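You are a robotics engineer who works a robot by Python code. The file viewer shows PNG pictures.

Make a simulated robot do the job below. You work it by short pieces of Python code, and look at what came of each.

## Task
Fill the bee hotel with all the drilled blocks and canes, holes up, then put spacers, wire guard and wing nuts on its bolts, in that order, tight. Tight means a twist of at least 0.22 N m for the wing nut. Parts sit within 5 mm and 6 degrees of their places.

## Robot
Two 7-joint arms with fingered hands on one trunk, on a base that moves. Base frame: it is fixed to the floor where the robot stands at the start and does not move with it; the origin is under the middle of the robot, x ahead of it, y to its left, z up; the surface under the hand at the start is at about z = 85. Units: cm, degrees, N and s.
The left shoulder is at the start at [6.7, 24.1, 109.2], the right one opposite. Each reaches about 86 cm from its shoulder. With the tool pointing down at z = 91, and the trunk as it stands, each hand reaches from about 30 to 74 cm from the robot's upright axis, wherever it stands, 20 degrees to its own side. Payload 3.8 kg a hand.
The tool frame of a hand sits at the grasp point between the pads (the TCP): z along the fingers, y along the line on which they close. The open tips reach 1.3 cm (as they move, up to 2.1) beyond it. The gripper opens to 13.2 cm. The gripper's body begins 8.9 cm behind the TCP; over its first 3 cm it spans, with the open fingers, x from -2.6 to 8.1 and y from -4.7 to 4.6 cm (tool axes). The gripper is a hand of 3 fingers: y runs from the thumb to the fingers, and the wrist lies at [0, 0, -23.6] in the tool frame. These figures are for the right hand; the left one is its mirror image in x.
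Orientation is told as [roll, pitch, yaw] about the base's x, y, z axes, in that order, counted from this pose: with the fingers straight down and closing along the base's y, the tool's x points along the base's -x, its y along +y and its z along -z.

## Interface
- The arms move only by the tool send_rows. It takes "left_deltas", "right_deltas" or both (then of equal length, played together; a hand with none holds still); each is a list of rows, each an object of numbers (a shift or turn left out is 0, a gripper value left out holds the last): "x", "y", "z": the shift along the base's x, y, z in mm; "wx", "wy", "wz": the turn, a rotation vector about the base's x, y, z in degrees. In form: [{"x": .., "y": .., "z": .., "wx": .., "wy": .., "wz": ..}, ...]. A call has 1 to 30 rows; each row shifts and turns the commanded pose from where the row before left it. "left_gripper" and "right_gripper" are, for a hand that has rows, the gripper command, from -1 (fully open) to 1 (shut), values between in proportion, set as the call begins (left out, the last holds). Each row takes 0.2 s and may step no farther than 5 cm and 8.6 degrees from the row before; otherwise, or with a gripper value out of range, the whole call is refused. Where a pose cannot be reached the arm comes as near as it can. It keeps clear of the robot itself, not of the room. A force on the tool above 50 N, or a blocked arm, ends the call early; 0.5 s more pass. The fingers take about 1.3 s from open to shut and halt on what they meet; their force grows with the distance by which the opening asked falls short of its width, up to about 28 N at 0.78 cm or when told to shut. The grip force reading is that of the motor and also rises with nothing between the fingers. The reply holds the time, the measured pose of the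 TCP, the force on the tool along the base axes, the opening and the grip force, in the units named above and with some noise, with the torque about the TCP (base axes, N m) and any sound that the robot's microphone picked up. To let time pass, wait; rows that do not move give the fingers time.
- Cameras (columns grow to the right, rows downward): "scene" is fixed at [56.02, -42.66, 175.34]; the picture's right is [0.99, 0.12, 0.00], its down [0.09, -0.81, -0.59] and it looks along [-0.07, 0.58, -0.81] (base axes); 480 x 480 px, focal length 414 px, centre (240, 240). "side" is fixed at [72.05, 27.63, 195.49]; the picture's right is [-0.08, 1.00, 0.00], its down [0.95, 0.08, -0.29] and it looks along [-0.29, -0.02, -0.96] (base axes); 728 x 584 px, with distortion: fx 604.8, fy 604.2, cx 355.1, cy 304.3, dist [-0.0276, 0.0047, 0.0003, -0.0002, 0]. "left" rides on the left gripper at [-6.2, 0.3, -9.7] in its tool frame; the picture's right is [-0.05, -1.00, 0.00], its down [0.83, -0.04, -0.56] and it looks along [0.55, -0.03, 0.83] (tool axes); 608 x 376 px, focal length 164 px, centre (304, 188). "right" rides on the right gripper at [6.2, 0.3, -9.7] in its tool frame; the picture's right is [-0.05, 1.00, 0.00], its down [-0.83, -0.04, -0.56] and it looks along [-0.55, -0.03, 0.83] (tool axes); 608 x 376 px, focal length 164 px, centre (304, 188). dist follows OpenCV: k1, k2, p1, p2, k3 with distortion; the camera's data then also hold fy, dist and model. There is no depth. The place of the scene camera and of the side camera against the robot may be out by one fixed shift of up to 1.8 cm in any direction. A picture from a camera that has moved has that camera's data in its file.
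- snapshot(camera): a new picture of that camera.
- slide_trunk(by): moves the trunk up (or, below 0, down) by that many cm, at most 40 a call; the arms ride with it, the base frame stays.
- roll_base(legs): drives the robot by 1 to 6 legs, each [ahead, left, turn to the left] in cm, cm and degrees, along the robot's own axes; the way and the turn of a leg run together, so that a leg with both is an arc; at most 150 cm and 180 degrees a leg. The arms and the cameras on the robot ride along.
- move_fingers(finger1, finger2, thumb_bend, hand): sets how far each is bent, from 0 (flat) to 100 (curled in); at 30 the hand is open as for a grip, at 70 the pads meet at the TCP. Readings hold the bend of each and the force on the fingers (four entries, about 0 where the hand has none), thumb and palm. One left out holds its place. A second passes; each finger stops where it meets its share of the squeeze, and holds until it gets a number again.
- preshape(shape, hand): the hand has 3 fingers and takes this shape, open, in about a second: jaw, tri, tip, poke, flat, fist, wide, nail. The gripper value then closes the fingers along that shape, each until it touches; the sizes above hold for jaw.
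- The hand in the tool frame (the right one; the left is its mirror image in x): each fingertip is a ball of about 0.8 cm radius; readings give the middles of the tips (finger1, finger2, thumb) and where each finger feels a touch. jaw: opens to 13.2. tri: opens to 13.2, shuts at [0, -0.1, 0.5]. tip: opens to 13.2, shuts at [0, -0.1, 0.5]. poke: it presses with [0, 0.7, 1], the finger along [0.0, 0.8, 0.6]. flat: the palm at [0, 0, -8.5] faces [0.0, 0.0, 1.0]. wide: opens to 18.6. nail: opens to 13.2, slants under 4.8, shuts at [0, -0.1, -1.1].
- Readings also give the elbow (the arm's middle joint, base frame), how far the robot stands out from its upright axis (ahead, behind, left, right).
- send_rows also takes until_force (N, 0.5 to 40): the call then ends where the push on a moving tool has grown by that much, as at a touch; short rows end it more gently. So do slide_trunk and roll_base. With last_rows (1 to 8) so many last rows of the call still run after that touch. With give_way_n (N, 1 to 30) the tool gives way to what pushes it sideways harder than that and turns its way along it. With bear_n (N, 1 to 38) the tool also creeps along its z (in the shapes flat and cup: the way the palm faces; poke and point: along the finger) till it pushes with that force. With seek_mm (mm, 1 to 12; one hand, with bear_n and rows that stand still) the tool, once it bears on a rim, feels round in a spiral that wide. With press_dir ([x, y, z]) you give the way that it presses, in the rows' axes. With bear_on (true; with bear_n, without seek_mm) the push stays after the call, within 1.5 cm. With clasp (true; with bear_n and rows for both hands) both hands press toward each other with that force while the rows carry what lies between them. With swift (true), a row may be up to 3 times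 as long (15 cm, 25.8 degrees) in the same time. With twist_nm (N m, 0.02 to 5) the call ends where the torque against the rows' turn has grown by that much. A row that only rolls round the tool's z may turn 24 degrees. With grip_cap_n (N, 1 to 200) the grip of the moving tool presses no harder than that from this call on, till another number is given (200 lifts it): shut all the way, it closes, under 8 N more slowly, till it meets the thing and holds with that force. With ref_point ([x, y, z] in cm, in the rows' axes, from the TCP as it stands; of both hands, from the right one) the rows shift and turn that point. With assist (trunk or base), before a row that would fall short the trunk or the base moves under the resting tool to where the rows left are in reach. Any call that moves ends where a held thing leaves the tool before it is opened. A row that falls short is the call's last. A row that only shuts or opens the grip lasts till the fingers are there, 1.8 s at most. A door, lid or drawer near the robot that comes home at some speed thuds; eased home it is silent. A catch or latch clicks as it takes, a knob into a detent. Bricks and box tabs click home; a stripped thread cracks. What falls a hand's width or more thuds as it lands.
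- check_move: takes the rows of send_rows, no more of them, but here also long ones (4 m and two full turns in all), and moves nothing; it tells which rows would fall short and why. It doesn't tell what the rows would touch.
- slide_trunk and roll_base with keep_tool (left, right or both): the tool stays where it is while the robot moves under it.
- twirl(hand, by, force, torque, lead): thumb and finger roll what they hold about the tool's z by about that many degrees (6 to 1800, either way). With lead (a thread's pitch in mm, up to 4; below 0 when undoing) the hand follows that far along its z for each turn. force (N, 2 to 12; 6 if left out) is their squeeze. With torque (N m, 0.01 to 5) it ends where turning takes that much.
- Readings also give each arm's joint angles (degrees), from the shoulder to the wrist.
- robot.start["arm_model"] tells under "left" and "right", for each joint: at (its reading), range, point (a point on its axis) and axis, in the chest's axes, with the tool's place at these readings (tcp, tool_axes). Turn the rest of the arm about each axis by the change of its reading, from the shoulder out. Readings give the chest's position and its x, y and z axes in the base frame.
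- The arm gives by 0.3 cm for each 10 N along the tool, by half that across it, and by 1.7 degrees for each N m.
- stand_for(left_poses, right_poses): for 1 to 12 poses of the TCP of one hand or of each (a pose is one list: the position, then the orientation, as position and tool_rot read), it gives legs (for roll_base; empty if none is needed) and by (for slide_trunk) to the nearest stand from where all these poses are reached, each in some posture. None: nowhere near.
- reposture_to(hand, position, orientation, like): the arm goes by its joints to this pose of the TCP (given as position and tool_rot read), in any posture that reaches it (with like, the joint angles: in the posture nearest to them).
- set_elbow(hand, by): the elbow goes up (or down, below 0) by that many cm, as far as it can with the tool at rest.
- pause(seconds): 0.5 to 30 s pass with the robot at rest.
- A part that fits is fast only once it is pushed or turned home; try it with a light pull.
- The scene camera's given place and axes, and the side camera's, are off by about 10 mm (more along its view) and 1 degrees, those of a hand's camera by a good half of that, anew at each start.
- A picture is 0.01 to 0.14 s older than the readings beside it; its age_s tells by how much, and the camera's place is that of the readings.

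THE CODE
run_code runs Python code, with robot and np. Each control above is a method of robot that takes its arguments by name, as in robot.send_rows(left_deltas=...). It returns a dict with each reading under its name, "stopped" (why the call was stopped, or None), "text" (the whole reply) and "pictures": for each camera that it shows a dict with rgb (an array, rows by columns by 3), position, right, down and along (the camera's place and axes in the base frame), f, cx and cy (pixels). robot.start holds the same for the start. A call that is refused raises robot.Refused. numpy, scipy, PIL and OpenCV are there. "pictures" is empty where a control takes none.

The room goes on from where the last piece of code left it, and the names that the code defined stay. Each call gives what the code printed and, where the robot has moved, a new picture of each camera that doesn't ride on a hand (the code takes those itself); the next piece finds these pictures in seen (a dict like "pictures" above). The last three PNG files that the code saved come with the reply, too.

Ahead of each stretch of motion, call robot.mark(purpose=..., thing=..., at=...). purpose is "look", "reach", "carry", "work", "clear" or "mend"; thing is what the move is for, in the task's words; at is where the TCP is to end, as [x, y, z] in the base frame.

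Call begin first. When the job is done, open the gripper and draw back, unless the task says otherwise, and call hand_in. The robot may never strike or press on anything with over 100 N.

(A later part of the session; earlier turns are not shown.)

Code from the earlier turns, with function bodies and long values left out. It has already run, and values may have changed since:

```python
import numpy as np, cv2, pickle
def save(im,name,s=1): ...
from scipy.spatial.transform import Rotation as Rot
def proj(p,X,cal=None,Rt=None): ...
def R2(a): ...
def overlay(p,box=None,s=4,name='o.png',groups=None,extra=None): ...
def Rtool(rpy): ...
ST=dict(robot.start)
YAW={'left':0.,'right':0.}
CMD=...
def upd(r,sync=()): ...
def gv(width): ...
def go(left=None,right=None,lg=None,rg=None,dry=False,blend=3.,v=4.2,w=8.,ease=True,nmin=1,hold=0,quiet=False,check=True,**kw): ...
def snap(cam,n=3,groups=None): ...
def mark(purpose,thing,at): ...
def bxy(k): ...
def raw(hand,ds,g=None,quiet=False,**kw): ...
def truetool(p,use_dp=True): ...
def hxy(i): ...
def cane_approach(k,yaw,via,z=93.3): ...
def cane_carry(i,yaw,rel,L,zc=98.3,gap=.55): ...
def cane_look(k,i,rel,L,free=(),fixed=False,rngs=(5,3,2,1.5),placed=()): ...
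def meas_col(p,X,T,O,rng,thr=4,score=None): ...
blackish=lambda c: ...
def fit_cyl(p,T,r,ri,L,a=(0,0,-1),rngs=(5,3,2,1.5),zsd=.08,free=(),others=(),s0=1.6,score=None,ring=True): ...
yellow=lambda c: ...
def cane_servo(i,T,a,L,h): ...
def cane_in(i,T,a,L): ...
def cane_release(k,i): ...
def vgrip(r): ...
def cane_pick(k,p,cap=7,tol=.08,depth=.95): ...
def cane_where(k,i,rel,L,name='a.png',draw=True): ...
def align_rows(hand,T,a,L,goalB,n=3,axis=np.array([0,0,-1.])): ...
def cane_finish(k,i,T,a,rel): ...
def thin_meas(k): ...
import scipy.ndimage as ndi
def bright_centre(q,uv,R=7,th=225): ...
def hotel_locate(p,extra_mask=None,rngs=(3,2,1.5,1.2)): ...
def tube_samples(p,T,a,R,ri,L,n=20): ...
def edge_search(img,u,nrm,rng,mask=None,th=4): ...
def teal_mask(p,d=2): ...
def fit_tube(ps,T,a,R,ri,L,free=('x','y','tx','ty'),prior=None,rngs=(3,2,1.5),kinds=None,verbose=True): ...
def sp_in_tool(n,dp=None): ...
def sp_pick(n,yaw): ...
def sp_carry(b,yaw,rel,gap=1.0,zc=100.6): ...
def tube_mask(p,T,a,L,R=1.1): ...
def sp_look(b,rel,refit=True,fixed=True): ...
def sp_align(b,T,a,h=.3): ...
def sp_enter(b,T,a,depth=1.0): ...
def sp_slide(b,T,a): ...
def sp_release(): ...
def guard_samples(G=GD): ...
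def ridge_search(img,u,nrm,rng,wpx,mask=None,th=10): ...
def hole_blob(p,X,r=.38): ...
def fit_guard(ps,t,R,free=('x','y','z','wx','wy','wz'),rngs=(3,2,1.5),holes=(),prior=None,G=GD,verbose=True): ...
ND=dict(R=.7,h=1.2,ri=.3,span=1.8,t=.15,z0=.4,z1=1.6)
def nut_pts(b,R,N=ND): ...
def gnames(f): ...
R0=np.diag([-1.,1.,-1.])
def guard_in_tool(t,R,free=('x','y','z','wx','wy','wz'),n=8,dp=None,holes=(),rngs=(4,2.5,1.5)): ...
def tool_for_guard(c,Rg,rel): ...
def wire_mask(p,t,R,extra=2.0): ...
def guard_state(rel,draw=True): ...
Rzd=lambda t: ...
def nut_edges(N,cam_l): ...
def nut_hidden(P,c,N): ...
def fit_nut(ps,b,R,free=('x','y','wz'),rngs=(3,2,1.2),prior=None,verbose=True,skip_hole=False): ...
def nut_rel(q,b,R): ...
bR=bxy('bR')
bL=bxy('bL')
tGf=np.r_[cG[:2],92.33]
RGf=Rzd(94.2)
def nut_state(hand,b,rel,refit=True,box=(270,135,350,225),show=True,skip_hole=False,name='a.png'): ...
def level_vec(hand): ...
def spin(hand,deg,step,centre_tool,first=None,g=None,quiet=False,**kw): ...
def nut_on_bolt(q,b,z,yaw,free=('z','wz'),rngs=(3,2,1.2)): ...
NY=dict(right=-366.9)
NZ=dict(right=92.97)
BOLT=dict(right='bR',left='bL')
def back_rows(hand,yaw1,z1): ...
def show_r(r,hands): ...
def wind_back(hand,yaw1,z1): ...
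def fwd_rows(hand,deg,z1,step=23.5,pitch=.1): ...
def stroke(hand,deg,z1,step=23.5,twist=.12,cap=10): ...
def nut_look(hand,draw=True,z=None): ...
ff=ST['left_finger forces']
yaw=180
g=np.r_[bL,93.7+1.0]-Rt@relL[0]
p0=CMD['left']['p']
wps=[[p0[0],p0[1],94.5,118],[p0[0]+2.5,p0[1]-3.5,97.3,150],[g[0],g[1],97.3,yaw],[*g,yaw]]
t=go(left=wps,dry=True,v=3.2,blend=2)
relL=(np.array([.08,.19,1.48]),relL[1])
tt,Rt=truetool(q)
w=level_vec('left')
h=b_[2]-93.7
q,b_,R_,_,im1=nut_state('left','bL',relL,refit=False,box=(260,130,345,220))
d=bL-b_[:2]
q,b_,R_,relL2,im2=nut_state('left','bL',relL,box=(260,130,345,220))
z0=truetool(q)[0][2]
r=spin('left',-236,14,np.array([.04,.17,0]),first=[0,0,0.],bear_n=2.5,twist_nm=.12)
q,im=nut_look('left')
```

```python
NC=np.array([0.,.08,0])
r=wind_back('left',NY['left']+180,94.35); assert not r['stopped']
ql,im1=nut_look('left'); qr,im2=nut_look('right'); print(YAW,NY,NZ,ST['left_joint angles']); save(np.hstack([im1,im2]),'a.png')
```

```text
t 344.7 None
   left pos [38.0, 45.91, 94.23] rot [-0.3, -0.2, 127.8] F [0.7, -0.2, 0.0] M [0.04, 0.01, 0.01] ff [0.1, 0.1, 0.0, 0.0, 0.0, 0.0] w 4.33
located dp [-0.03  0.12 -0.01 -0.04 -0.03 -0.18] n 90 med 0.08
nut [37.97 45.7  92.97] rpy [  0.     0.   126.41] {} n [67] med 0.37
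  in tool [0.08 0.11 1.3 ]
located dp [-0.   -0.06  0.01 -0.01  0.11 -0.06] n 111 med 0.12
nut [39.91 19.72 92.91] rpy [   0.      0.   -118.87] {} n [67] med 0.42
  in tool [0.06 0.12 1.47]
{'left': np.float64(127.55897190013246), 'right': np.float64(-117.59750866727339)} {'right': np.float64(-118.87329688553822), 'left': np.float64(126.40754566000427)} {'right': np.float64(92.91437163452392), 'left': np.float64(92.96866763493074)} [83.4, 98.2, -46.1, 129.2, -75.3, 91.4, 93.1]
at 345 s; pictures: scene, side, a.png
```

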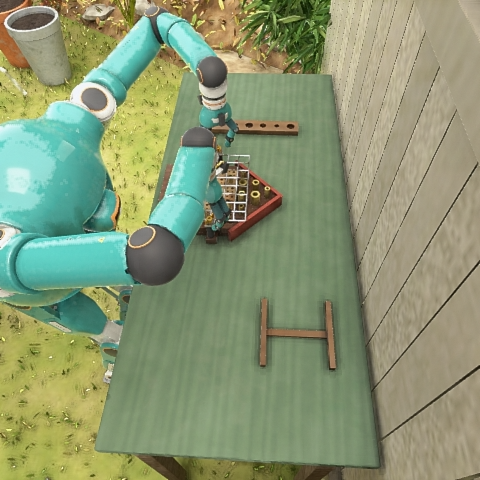

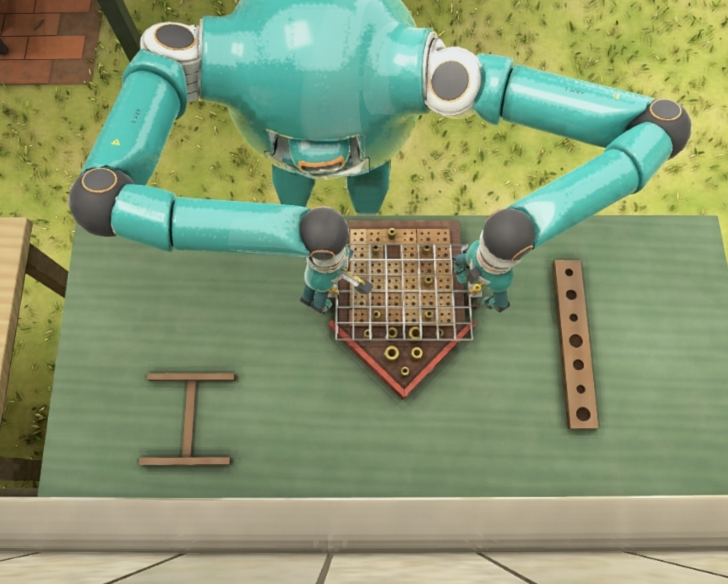

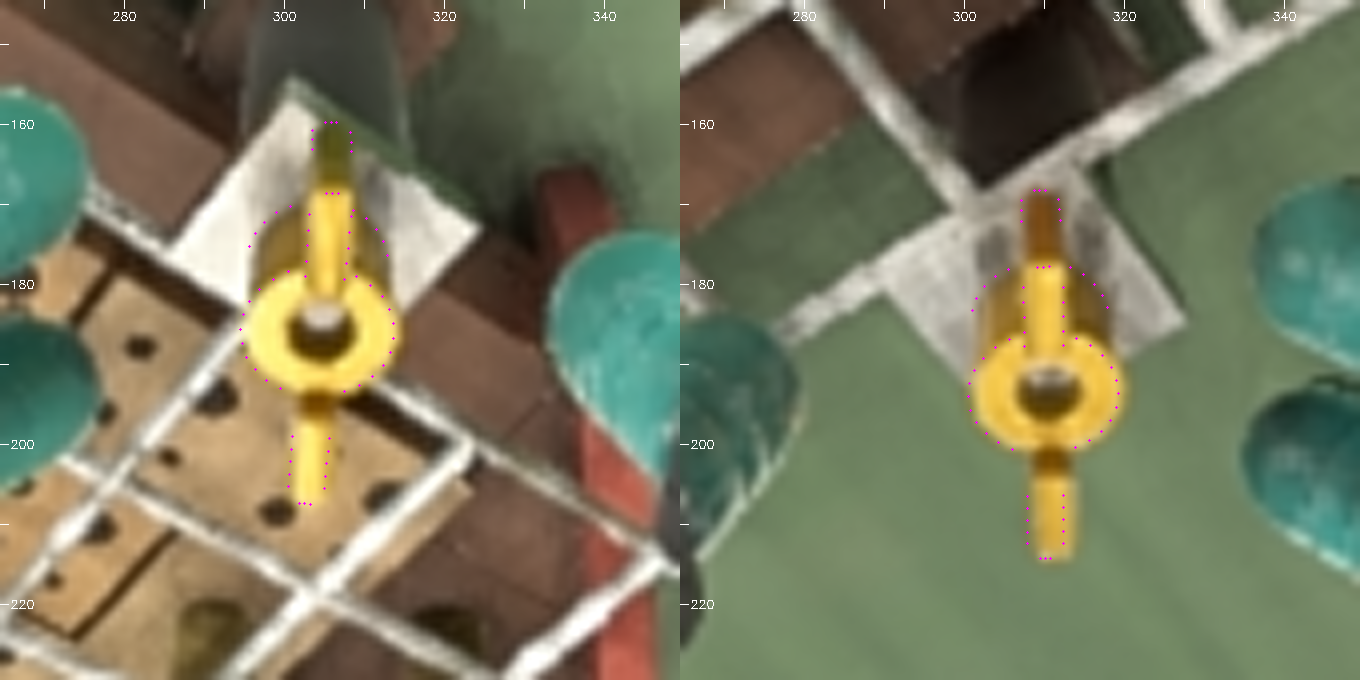

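```python
def turn_rows(hand,deg,n,c_tool,dz=0.,corr=np.zeros(2),w=np.zeros(3)):
    off=(CMD[hand]['R']@np.r_[c_tool[:2],0])[:2]; rows=[dict(x=0.)]; prev=np.zeros(2)
    for i in range(1,n+1):
        f=i/n; cur=off-R2(deg*f)@off+corr*min(1,2*f); d=cur-prev; prev=cur
        rows.append(dict(x=round(float(d[0]*10),3),y=round(float(d[1]*10),3),z=round(float(dz/n*10),3),wx=float(w[0]) if i==1 else 0.,wy=float(w[1]) if i==1 else 0.,wz=float(deg/n)))
    return rows
def after(r,degs):
    for h,dg in degs.items():
        y=YAW[h]+dg/2; yq=r[h+'_tool_rot'][2]; YAW[h]=y+(yq-y+180)%360-180
    upd(r,sync=list(degs)); show_r(r,list(degs))
def both_stroke(hands,deg=-180,n=8,twist=.12,cap=10,dz=-.05):
    a={}
    for h in hands:
        c=CMD[h]['R'].T@(np.r_[bxy(BOLT[h]),CMD[h]['p'][2]]-CMD[h]['p']); a[h+'_deltas']=turn_rows(h,deg,n,c,dz); a[h+'_gripper']=1
    r=robot.send_rows(**a,swift=True,twist_nm=twist,grip_cap_n=cap); after(r,{h:deg for h in hands}); return r
def both_back(hands,zt,yaw=None,n=8):
    a={}; degs={}
    for h in hands:
        deg=(yaw[h] if yaw else NY[h]+180)-YAW[h]; c=CMD[h]['R']@NC; corr=bxy(BOLT[h])-(CMD[h]['p']+c)[:2]
        a[h+'_deltas']=turn_rows(h,deg,n,NC,zt[h]-CMD[h]['p'][2],corr,level_vec(h)); a[h+'_gripper']=gv(4.3); degs[h]=deg
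    r=robot.send_rows(**a,swift=True); after(r,degs); return r
def look2(hands=('left','right'),name='a.png'):
    ims=[nut_look(h,draw=False)[1] for h in hands]; save(np.hstack(ims),name); print({h:(round(float(YAW[h]),1),round(float(NY[h]),1),round(float(NZ[h]),2),round(float(CMD[h]['p'][2]),2)) for h in hands})
mark('work','wing nuts',[*bR,94.1])
r=both_stroke(('left','right')); look2()
```

```text
t 348.6 None
   left pos [37.94, 45.69, 94.29] rot [-0.1, 0.1, -52.7] F [1.0, 4.6, 0.6] M [0.01, 0.0, 0.02] ff [6.3, 4.9, 0.1, 0.0, 7.3, 0.0] w 0.6
   right pos [39.97, 19.94, 94.12] rot [-0.2, 0.1, 62.4] F [3.6, -1.3, 0.4] M [-0.05, -0.04, 0.06] ff [3.5, 5.6, 0.0, 0.1, 11.4, 0.0] w 0.24
located dp [0.04 0.08 0.08 0.07 0.07 0.54] n 110 med 0.13
nut [37.97 45.7  92.88] rpy [  0.     0.   -47.38] {} n [47] med 0.31
  in tool [0.07 0.04 1.34]
located dp [-0.06 -0.02  0.04  0.09 -0.1   0.08] n 91 med 0.1
nut [39.91 19.72 92.83] rpy [ 0.    0.   61.34] {} n [46] med 0.28
  in tool [ 0.06 -0.01  1.47]
{'left': (-52.2, -47.4, 92.88, 94.22), 'right': (-297.7, -298.7, 92.83, 94.3)}
at 349 s; pictures: scene, side, a.png
```

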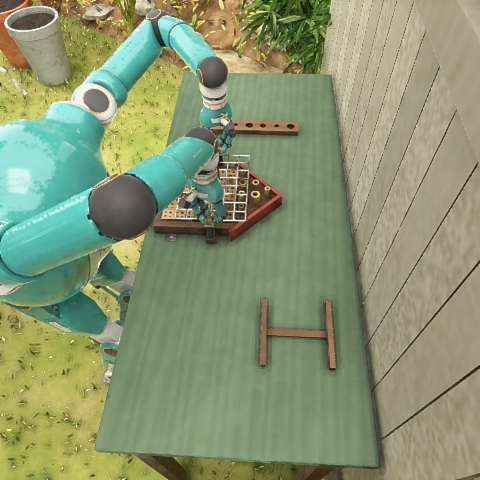

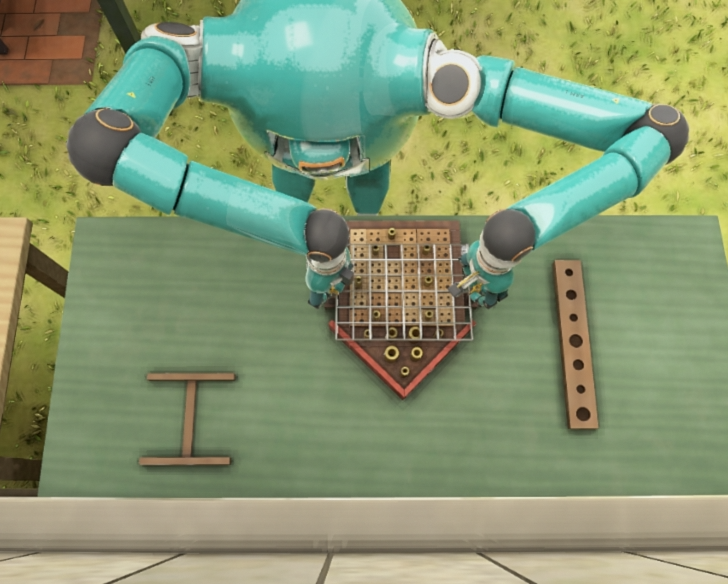

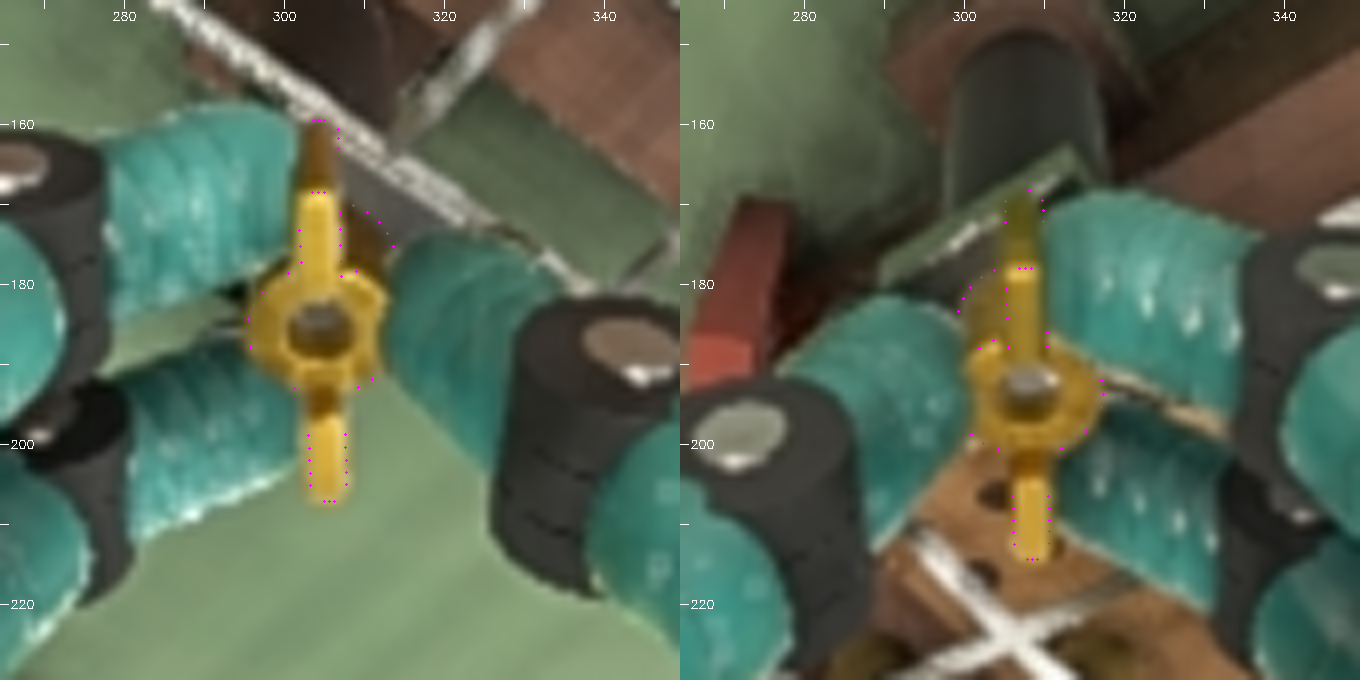

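```python
def ztarget(h): return max(NZ[h]+1.36,94.15)
def cycle(hands=('left','right')):
    r=both_back(hands,{h:ztarget(h) for h in hands}); assert not r['stopped']
    look2(hands,'a.png')
    for h in hands:
        c=CMD[h]['R'].T@(np.r_[bxy(BOLT[h]),CMD[h]['p'][2]]-CMD[h]['p']); assert abs(c[0])<.25 and abs(c[1]-.08)<.3 and abs(NY[h]-YAW[h])<12 and CMD[h]['p'][2]>94.03,(h,c)
    dz=-.06 if min(CMD[h]['p'][2] for h in hands)>94.2 else 0.
    r=both_stroke(hands,dz=dz); look2(hands,'b.png'); return r
r=cycle()
```

```text
t 352.3 None
   left pos [38.05, 45.79, 94.29] rot [-0.3, -0.4, 132.4] F [1.0, -0.1, 0.3] M [-0.02, 0.02, -0.04] ff [0.1, 0.1, 0.1, 0.1, 0.0, 0.0] w 4.21
   right pos [39.81, 19.95, 94.25] rot [0.4, 0.2, -118.4] F [0.6, 0.4, 0.2] M [0.03, -0.01, 0.0] ff [0.1, 0.0, 0.0, 0.1, 0.0, 0.0] w 4.28
located dp [ 0.04  0.07 -0.05  0.06 -0.13 -0.2 ] n 98 med 0.21
nut [37.97 45.7  92.89] rpy [  0.    0.  132.3] {} n [67] med 0.29
  in tool [-0.04 -0.04  1.3 ]
located dp [ 0.06 -0.17  0.02  0.01  0.16 -0.11] n 111 med 0.12
nut [39.91 19.72 92.88] rpy [   0.     0.  -119.2] {} n [67] med 0.51
  in tool [0.02 0.05 1.34]
{'left': (132.3, 132.3, 92.89, 94.19), 'right': (-118.5, -119.2, 92.88, 94.22)}
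t 356.4 None
   left pos [38.12, 45.91, 94.19] rot [-0.2, -0.2, -47.9] F [-2.1, 0.8, 0.1] M [0.03, 0.03, 0.05] ff [4.9, 2.3, 0.0, 0.0, 7.6, 0.0] w 0.42
   right pos [40.05, 19.81, 94.11] rot [0.1, 0.2, 61.2] F [1.7, -2.4, 0.2] M [0.0, -0.01, 0.02] ff [3.9, 4.3, 0.0, 0.0, 9.8, 0.1] w 0.45
located dp [ 0.07  0.11 -0.03  0.06  0.07  0.5 ] n 111 med 0.09
nut [37.97 45.7  92.81] rpy [  0.     0.   -44.66] {} n [50] med 0.33
  in tool [ 0.01 -0.09  1.33]
located dp [-0.09 -0.05  0.01  0.2  -0.13  0.31] n 99 med 0.12
nut [39.91 19.72 92.76] rpy [ 0.   0.  64.3] {} n [49] med 0.39
  in tool [-0.    0.06  1.39]
{'left': (-47.6, -44.7, 92.81, 94.15), 'right': (-298.4, -295.7, 92.76, 94.16)}
at 356 s; pictures: scene, side, a.png, b.png
```

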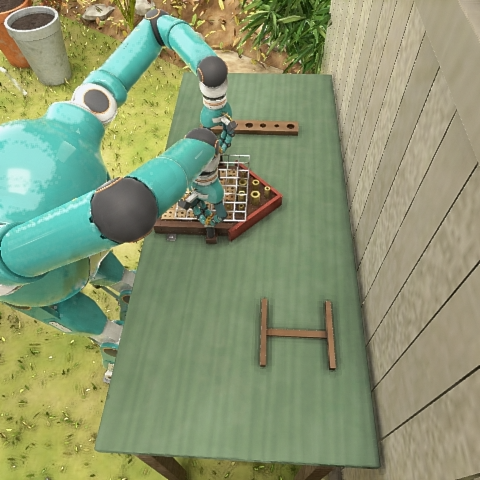

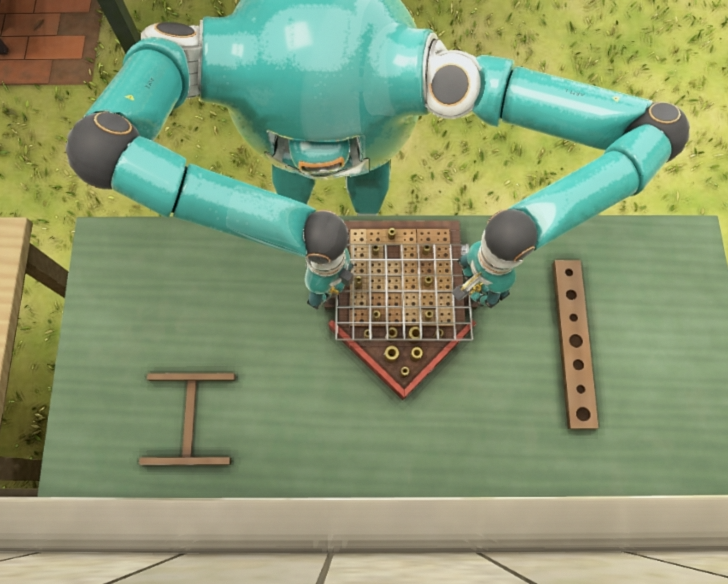

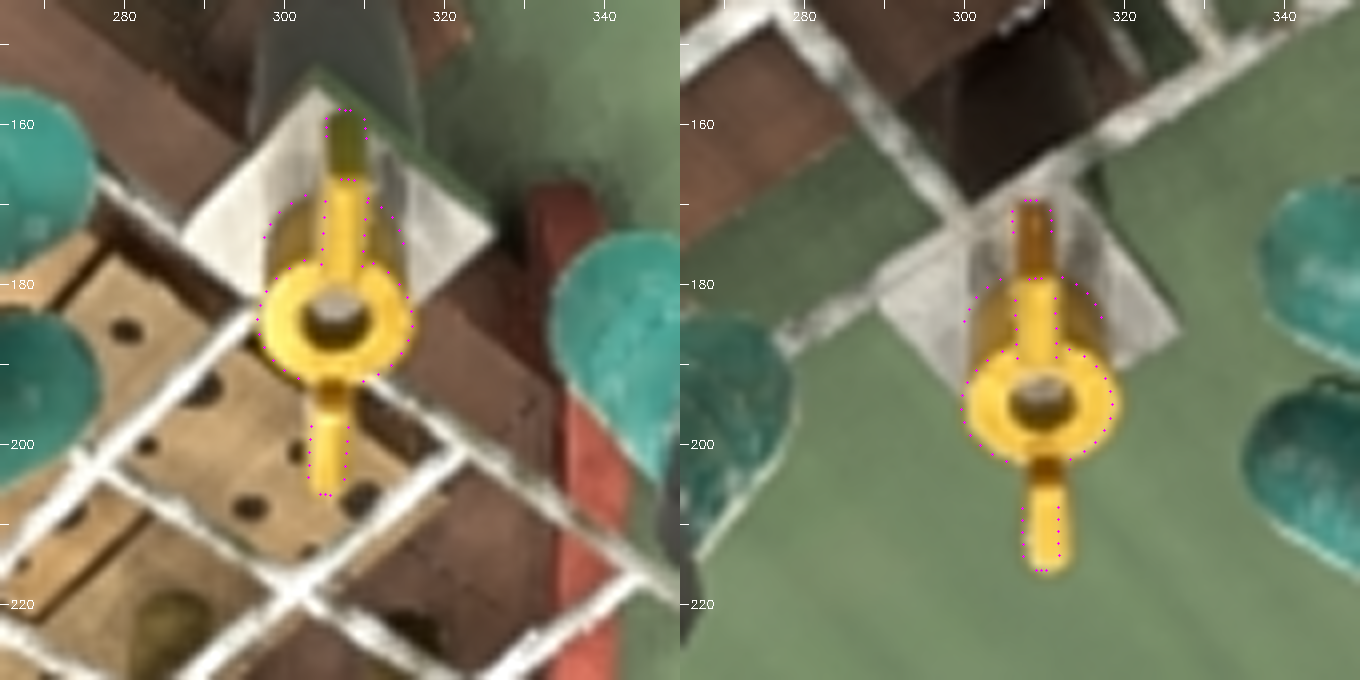

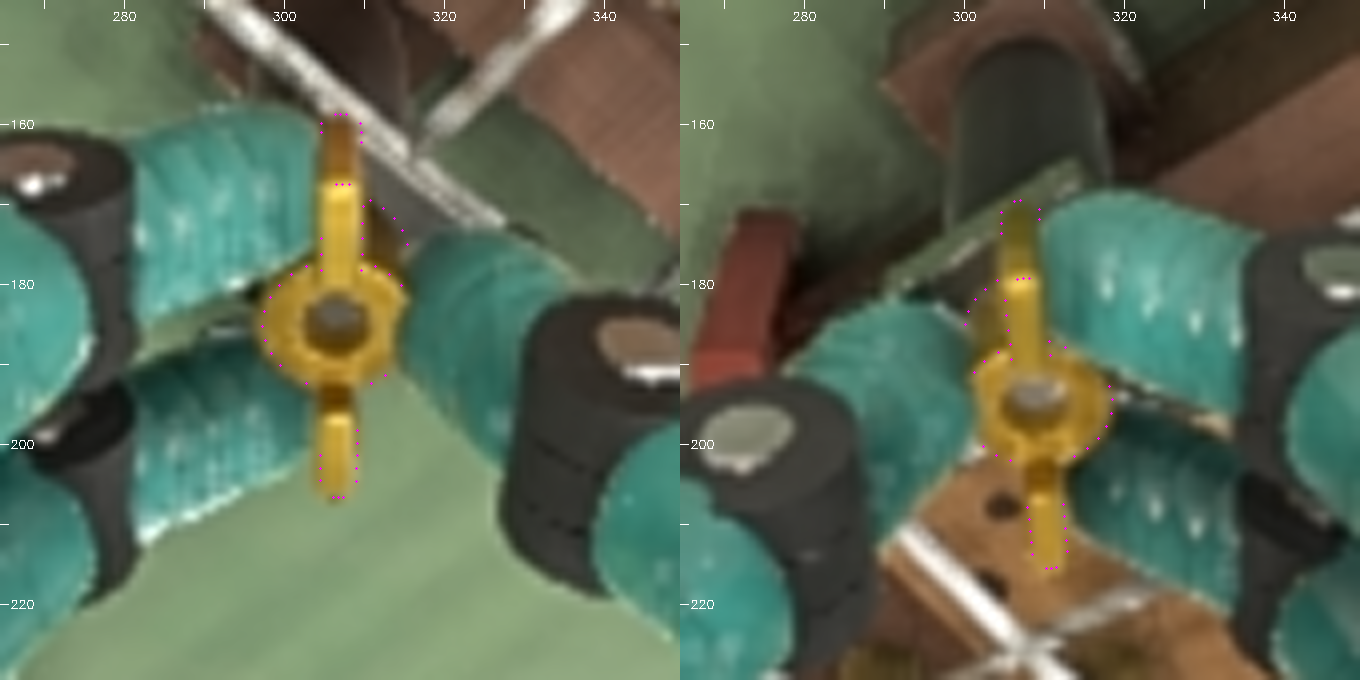

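```python
for it in range(2):
    r=cycle()
    if r['stopped'] or any(abs(NY[h]-YAW[h])>10 for h in('left','right')) or max(r['left_moment'][2],r['right_moment'][2])>.1: break
```

```text
t 359.9 None
   left pos [38.17, 45.94, 94.25] rot [-0.1, -0.1, 135.1] F [-0.2, -0.1, -0.2] M [0.01, 0.0, -0.04] ff [0.0, 0.0, 0.0, 0.1, 0.0, 0.0] w 4.32
   right pos [39.86, 19.86, 94.19] rot [-0.2, 0.1, -115.7] F [-0.2, 0.6, 0.4] M [0.0, 0.01, -0.02] ff [0.0, 0.0, 0.1, 0.0, 0.0, 0.1] w 4.29
located dp [ 0.07  0.07 -0.02 -0.02 -0.01  0.09] n 96 med 0.09
nut [37.97 45.7  92.9 ] rpy [  0.     0.   133.67] {} n [67] med 0.52
  in tool [0.03 0.18 1.31]
located dp [ 0.05 -0.08  0.11 -0.06  0.19 -0.14] n 103 med 0.13
nut [39.91 19.72 92.82] rpy [   0.      0.   -117.02] {} n [66] med 0.48
  in tool [0.01 0.04 1.39]
{'left': (135.2, 133.7, 92.9, 94.21), 'right': (-115.9, -117.0, 92.82, 94.21)}
t 363.6 None
   left pos [37.74, 45.88, 94.1] rot [0.4, 0.3, -44.9] F [-0.4, 4.4, -0.2] M [0.03, -0.04, 0.04] ff [6.4, 3.8, 0.0, 0.0, 6.4, 0.0] w 0.6
   right pos [39.95, 19.89, 93.99] rot [0.0, 0.1, 64.1] F [1.3, -2.3, 2.3] M [0.03, -0.01, 0.02] ff [3.4, 5.1, 0.1, 0.0, 10.9, 0.1] w 0.54
located dp [ 0.15  0.15  0.01 -0.31  0.13  0.95] n 111 med 0.12
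nut [37.97 45.7  92.79] rpy [  0.     0.   -47.11] {} n [40] med 0.67
  in tool [-0.07  0.09  1.36]
located dp [-0.05 -0.07 -0.05 -0.1  -0.09  0.33] n 93 med 0.08
nut [39.91 19.72 92.68] rpy [ 0.    0.   68.02] {} n [52] med 0.39
  in tool [ 0.02 -0.06  1.36]
{'left': (-44.0, -47.1, 92.79, 94.14), 'right': (-295.5, -292.0, 92.68, 94.03)}
t 367.3 None
   left pos [38.0, 45.77, 94.18] rot [0.2, -0.4, 132.1] F [-0.7, -0.3, 0.0] M [-0.02, -0.02, -0.01] ff [0.0, 0.0, 0.0, 0.0, 0.0, 0.0] w 4.3
   right pos [39.77, 19.7, 94.31] rot [0.0, -0.1, -112.4] F [0.1, -0.2, -0.9] M [-0.01, -0.01, -0.01] ff [0.0, 0.0, 0.0, 0.0, 0.0, 0.0] w 4.24
located dp [ 0.04  0.12 -0.04 -0.08 -0.09 -0.07] n 96 med 0.12
nut [37.97 45.7  92.77] rpy [  0.     0.   130.99] {} n [60] med 0.52
  in tool [ 0.02 -0.07  1.34]
located dp [ 0.03 -0.05  0.06 -0.11  0.14 -0.17] n 99 med 0.12
nut [39.91 19.72 92.79] rpy [   0.     0.  -114.3] {} n [67] med 0.5
  in tool [ 0.05 -0.05  1.48]
{'left': (132.0, 131.0, 92.77, 94.11), 'right': (-112.3, -114.3, 92.79, 94.27)}
t 371.2 None
   left pos [37.99, 45.91, 94.1] rot [-0.3, -0.1, -47.9] F [-4.3, 2.7, -0.5] M [0.04, 0.04, 0.02] ff [4.6, 4.0, 0.1, 0.0, 8.4, 0.0] w 0.75
   right pos [40.0, 19.8, 94.21] rot [-0.2, -0.1, 67.1] F [3.9, -0.8, -1.0] M [0.02, -0.03, 0.04] ff [2.9, 4.8, 0.0, 0.0, 11.8, 0.0] w 0.18
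located dp [ 0.06  0.09 -0.08 -0.12  0.07  0.4 ] n 113 med 0.09
nut [37.97 45.7  92.59] rpy [  0.     0.   -50.99] {} n [42] med 0.7
  in tool [-0.    0.02  1.45]
located dp [-0.01 -0.13  0.02  0.03  0.07  0.33] n 89 med 0.13
nut [39.91 19.72 92.7 ] rpy [ 0.    0.   67.65] {} n [46] med 0.38
  in tool [0.05 0.01 1.5 ]
{'left': (-47.6, -51.0, 92.59, 94.04), 'right': (-292.5, -292.4, 92.7, 94.2)}
at 371 s; pictures: scene, side, a.png, b.png
```

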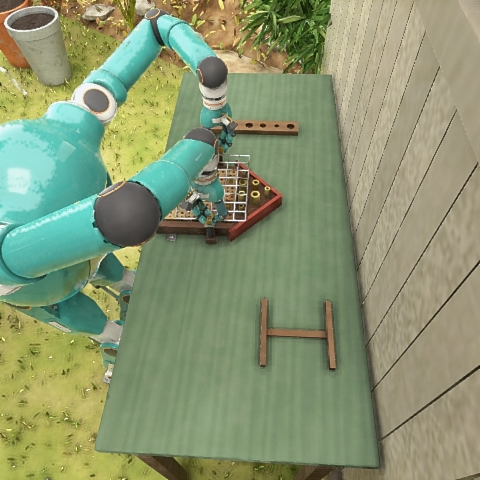

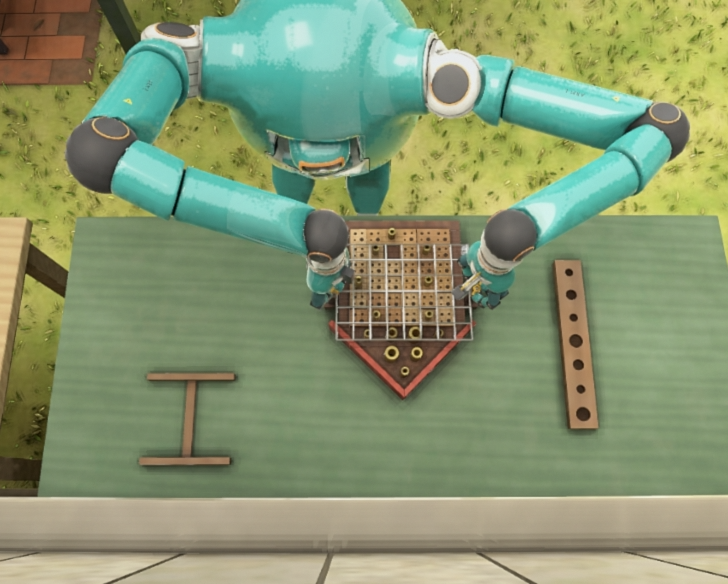

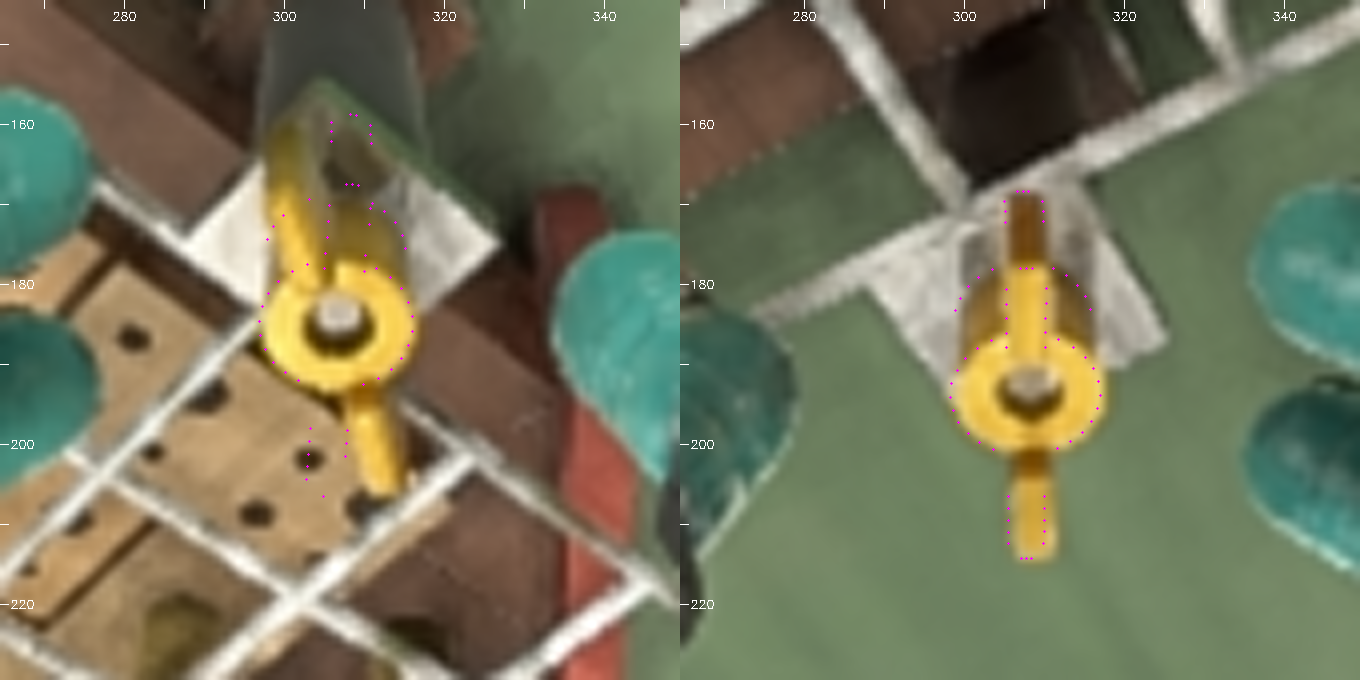

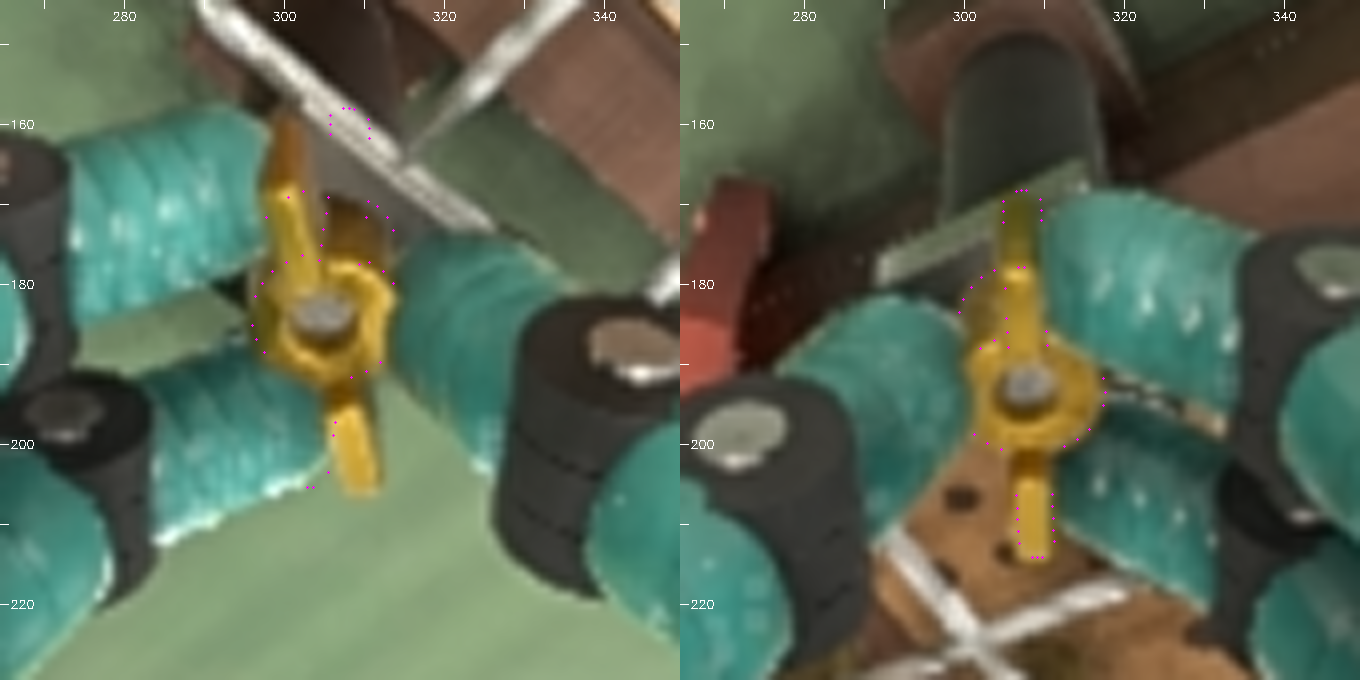

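```python
def wing_yaw(q,b,z,y0):
    c=q['rgb'].astype(float); sc=np.clip((c[...,0]-c[...,2])-.6*abs(c[...,0]-1.25*c[...,1]),0,None); best=[]
    for y in np.arange(y0-90,y0+90,1.):
        def val(yy): 
            P=np.array([[sg*x,yy,ND['z1']] for sg in(1,-1) for x in(.95,1.1,1.25,1.4,1.55)]); u=proj(q,np.r_[bxy(b),z]+P@Rzd(y).T); return ndi.map_coordinates(sc,[u[:,1],u[:,0]],order=1)
        v=val(0); best.append((np.mean(v)+.5*np.min(v)-.25*np.mean(val(.35))-.25*np.mean(val(-.35)),y))
    return max(best)[1]
def nut_look(hand,draw=True,z=None):
    q=snap(hand,6); q['dp']=np.zeros(6); hotel_locate(q,wire_mask(q,tGf,RGf),rngs=(5,3,2,1.5,1.2))
    yq=Rot.from_matrix(truetool(q)[1]@R0).as_euler('xyz',degrees=True)[2]; YAW[hand]+=(yq-YAW[hand]+180)%360-180
    y0=wing_yaw(q,BOLT[hand],z or NZ[hand],yq)
    b_,y_,X=nut_on_bolt(q,BOLT[hand],z or NZ[hand],y0,free=('z','wz'),rngs=(2.5,1.8,1.2)); NZ[hand]=b_[2]; NY[hand]=YAW[hand]+(y_-YAW[hand]+90)%180-90
    im=overlay(q,(265,145,350,230),8,None,[],X)
    if draw: save(im,'a.png')
    return q,im
NZ['left']=92.72; look2()
```

```text
located dp [ 0.06  0.09 -0.08 -0.12  0.07  0.4 ] n 113 med 0.09
nut [37.97 45.7  92.73] rpy [  0.     0.   -31.46] {} n [50] med 0.27
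  in tool [-0.    0.02  1.31]
located dp [-0.01 -0.13  0.02  0.03  0.08  0.33] n 89 med 0.12
nut [39.91 19.72 92.7 ] rpy [ 0.    0.   67.89] {} n [43] med 0.35
  in tool [0.05 0.01 1.5 ]
{'left': (-47.6, -31.5, 92.73, 94.04), 'right': (-292.5, -292.1, 92.7, 94.2)}
at 371 s; pictures: a.png
```

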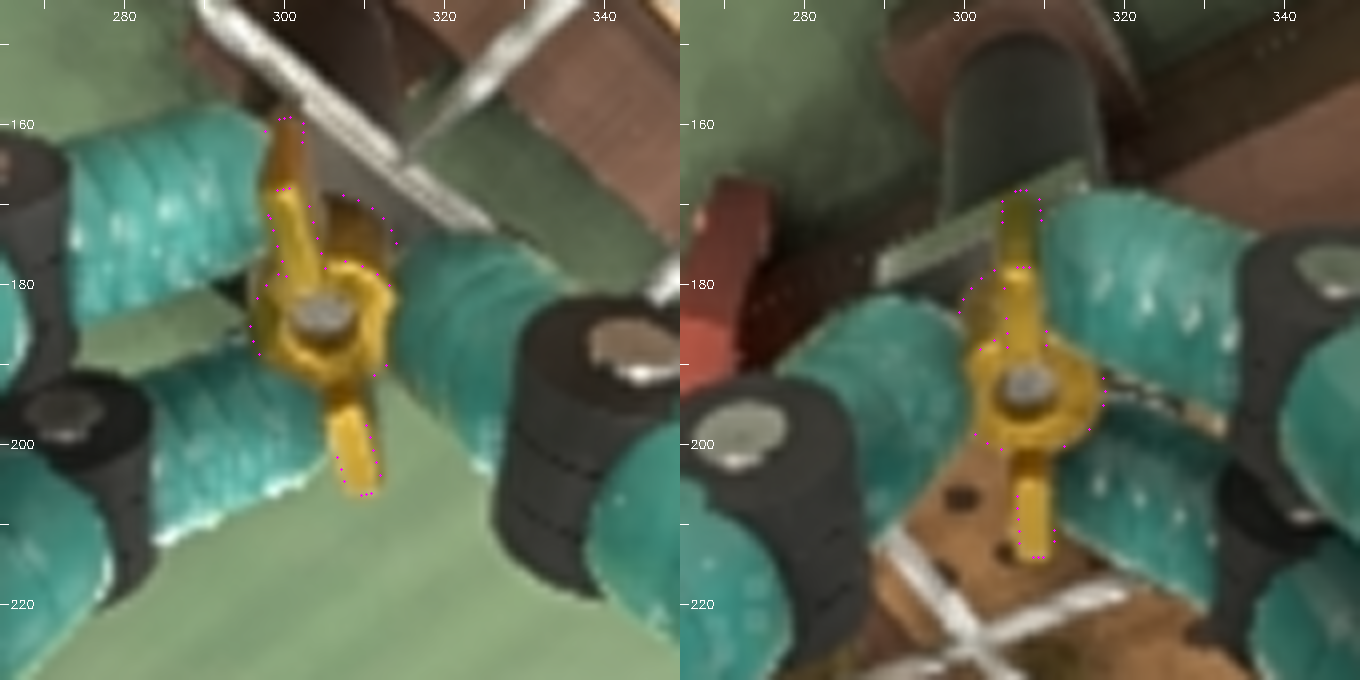

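```python
for it in range(2):
    r=cycle()
    if r['stopped'] or any(abs(NY[h]-YAW[h])>14 for h in('left','right')) or max(r['left_moment'][2],r['right_moment'][2])>.1: break
```

```text
t 374.9 None
   left pos [38.2, 45.74, 94.18] rot [0.3, -0.3, 148.2] F [0.5, 0.6, -0.1] M [0.03, 0.02, 0.02] ff [0.1, 0.1, 0.0, 0.1, 0.1, 0.0] w 4.34
   right pos [39.76, 19.93, 94.28] rot [0.0, 0.1, -111.7] F [0.6, 0.8, 0.7] M [-0.06, 0.0, 0.01] ff [0.1, 0.0, 0.0, 0.0, 0.0, 0.0] w 4.3
located dp [ 0.06  0.2  -0.01 -0.05 -0.02 -0.19] n 112 med 0.13
nut [37.97 45.7  92.87] rpy [  0.     0.   148.47] {} n [67] med 0.39
  in tool [-0.16  0.15  1.33]
located dp [ 0.06  0.01 -0.09 -0.05  0.06 -0.23] n 97 med 0.11
nut [39.91 19.72 92.72] rpy [   0.      0.   -114.23] {} n [67] med 0.4
  in tool [-0.09  0.19  1.46]
{'left': (148.1, 148.5, 92.87, 94.2), 'right': (-111.8, -114.2, 92.72, 94.18)}
t 378.6 None
   left pos [37.75, 45.99, 94.09] rot [0.3, -0.1, -31.9] F [-2.7, 2.7, -0.3] M [0.03, -0.02, 0.06] ff [6.0, 3.1, 0.1, 0.0, 8.1, 0.0] w 0.46
   right pos [40.22, 19.57, 94.1] rot [-0.2, 0.0, 67.8] F [5.6, 0.0, 1.0] M [-0.07, -0.07, 0.05] ff [3.5, 4.1, 0.0, 0.1, 14.7, 0.0] w 0.33
located dp [-0.03 -0.01  0.01 -0.03  0.01  0.3 ] n 110 med 0.09
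nut [37.97 45.7  92.71] rpy [  0.     0.   -11.59] {} n [45] med 0.23
  in tool [-0.19  0.1   1.49]
located dp [ 0.02 -0.12 -0.02 -0.07  0.03  0.29] n 97 med 0.1
nut [39.91 19.72 92.63] rpy [ 0.    0.   75.42] {} n [45] med 0.52
  in tool [-0.07  0.27  1.55]
{'left': (-31.6, -11.6, 92.71, 94.21), 'right': (-291.8, -284.6, 92.63, 94.18)}
at 379 s; pictures: scene, side, a.png, b.png
```

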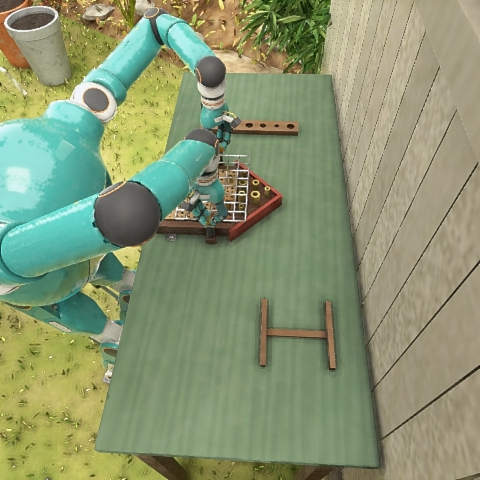

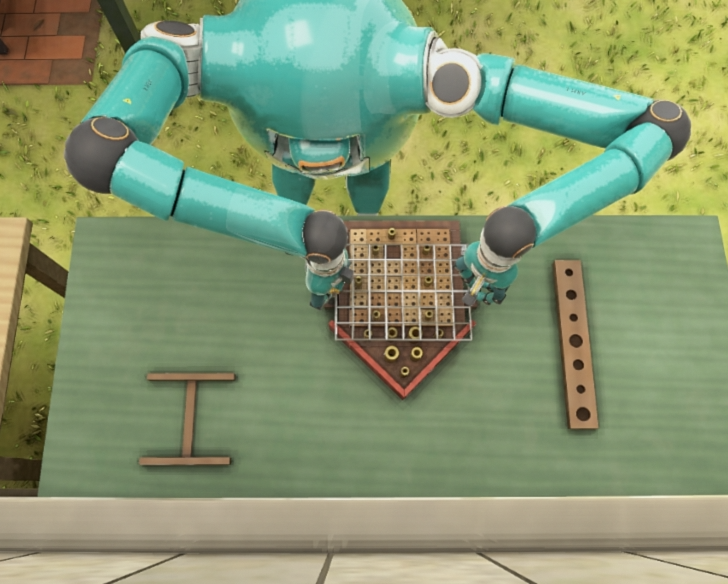

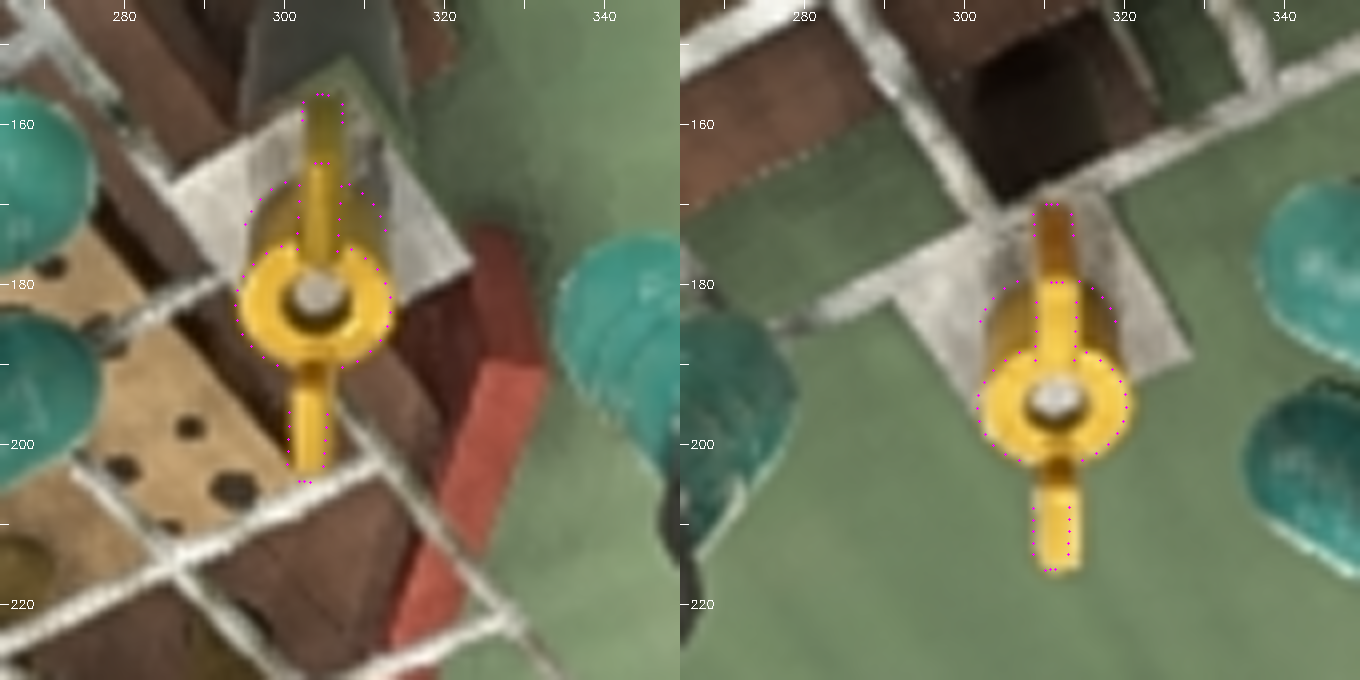

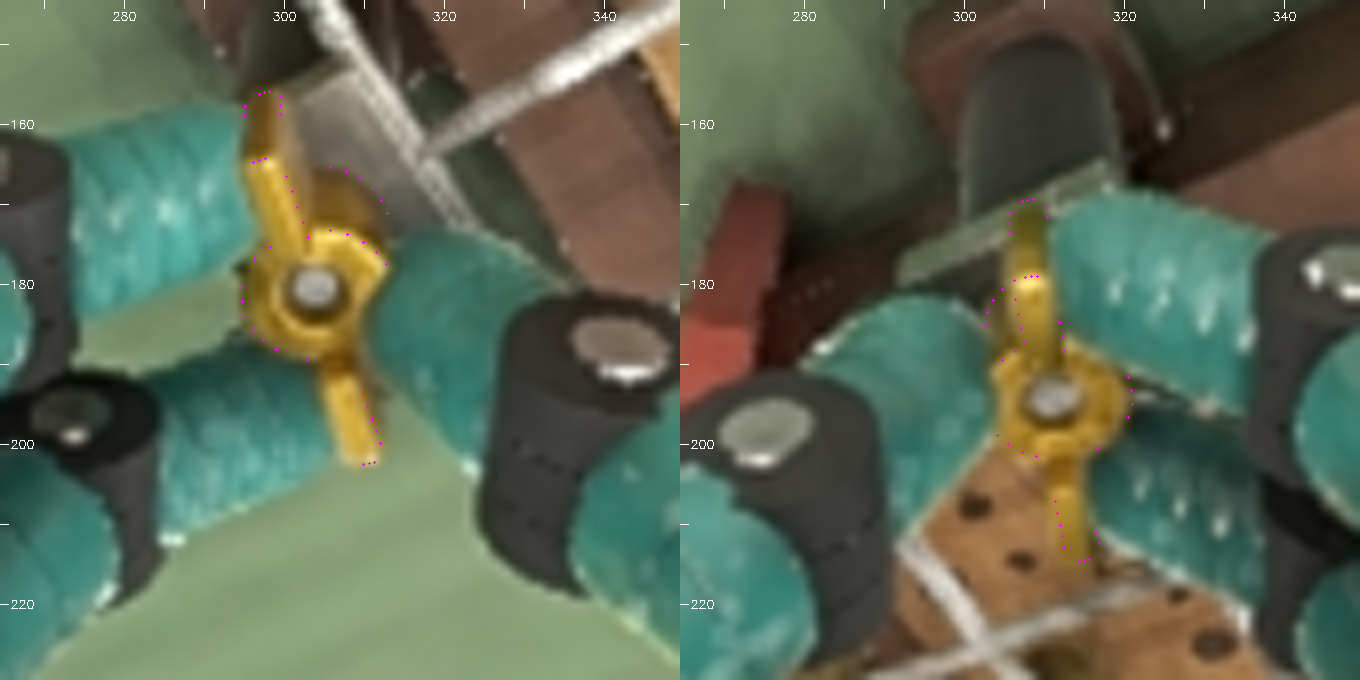

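```python
YEND=dict(left=-45.,right=-298.)
def both_stroke(hands,n=9,twist=.12,cap=12,dz=0.):
    a={}; degs={}
    for h in hands:
        degs[h]=max(YEND[h]-YAW[h],-25*n); c=CMD[h]['R'].T@(np.r_[bxy(BOLT[h]),CMD[h]['p'][2]]-CMD[h]['p']); cc=np.array([0,.08,0.])
        corr=(CMD[h]['R']@(c-cc))[:2]*.6
        a[h+'_deltas']=[dict(x=0.)]+turn_rows(h,degs[h],n,cc,dz,corr); a[h+'_gripper']=1
    r=robot.send_rows(**a,swift=True,twist_nm=twist,grip_cap_n=cap); after(r,degs); return r
def ztarget(h): return 94.15
_bb=both_back
def both_back(hands,zt,yaw=None,n=None):
    n=int(np.ceil(max(abs((yaw[h] if yaw else NY[h]+180)-YAW[h]) for h in hands)/24.5)); return _bb(hands,zt,yaw,n)
r=cycle()
```

```text
t 382.5 None
   left pos [37.93, 45.78, 94.2] rot [0.0, 0.0, 168.4] F [0.2, 0.0, 0.2] M [0.0, 0.01, 0.02] ff [0.0, 0.1, 0.0, 0.0, 0.0, 0.1] w 4.3
   right pos [39.68, 19.81, 94.04] rot [0.4, 0.2, -104.4] F [0.1, 0.5, -0.7] M [0.02, -0.01, 0.0] ff [0.1, 0.1, 0.0, 0.1, 0.1, 0.0] w 4.2
located dp [ 0.14  0.2  -0.03 -0.14 -0.06 -0.45] n 90 med 0.14
nut [37.97 45.7  92.74] rpy [  0.     0.   167.72] {} n [67] med 0.28
  in tool [ 0.02 -0.03  1.36]
located dp [ 0.02 -0.11  0.06 -0.08  0.1  -0.17] n 86 med 0.14
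nut [39.91 19.72 92.7 ] rpy [   0.     0.  -107.5] {} n [67] med 0.46
  in tool [0.02 0.1  1.46]
{'left': (168.0, 167.7, 92.74, 94.1), 'right': (-104.4, -107.5, 92.7, 94.17)}
t 387.3 stopped in row 11 (right hand): the torque grew by the amount asked; the commanded pose is now the measured one
   left pos [38.03, 45.8, 94.4] rot [0.2, 0.0, -44.6] F [0.3, 1.0, 0.7] M [0.0, -0.01, 0.03] ff [6.8, 4.3, 0.0, 0.1, 10.1, 0.0] w 0.42
   right pos [39.99, 19.88, 94.1] rot [0.1, 0.1, 61.8] F [0.3, -0.5, 0.9] M [0.03, 0.02, 0.13] ff [3.7, 10.4, 0.1, 0.0, 12.5, 0.0] w 0.31
   ['stopped in row 11 (right hand): the torque grew by the amount asked; the commanded pose is now the measured one']
located dp [-0.04  0.06 -0.02 -0.    0.13  0.04] n 109 med 0.11
nut [37.97 45.7  92.68] rpy [  0.     0.   -42.98] {} n [39] med 0.4
  in tool [ 0.06 -0.07  1.71]
located dp [-0.17 -0.06  0.04  0.04 -0.13 -0.17] n 95 med 0.11
nut [39.91 19.72 92.58] rpy [ 0.    0.   66.04] {} n [46] med 0.45
  in tool [-0.    0.04  1.58]
{'left': (-44.5, -43.0, 92.68, 94.39), 'right': (-298.3, -294.0, 92.58, 94.16)}
at 387 s; pictures: scene, side, a.png, b.png
```

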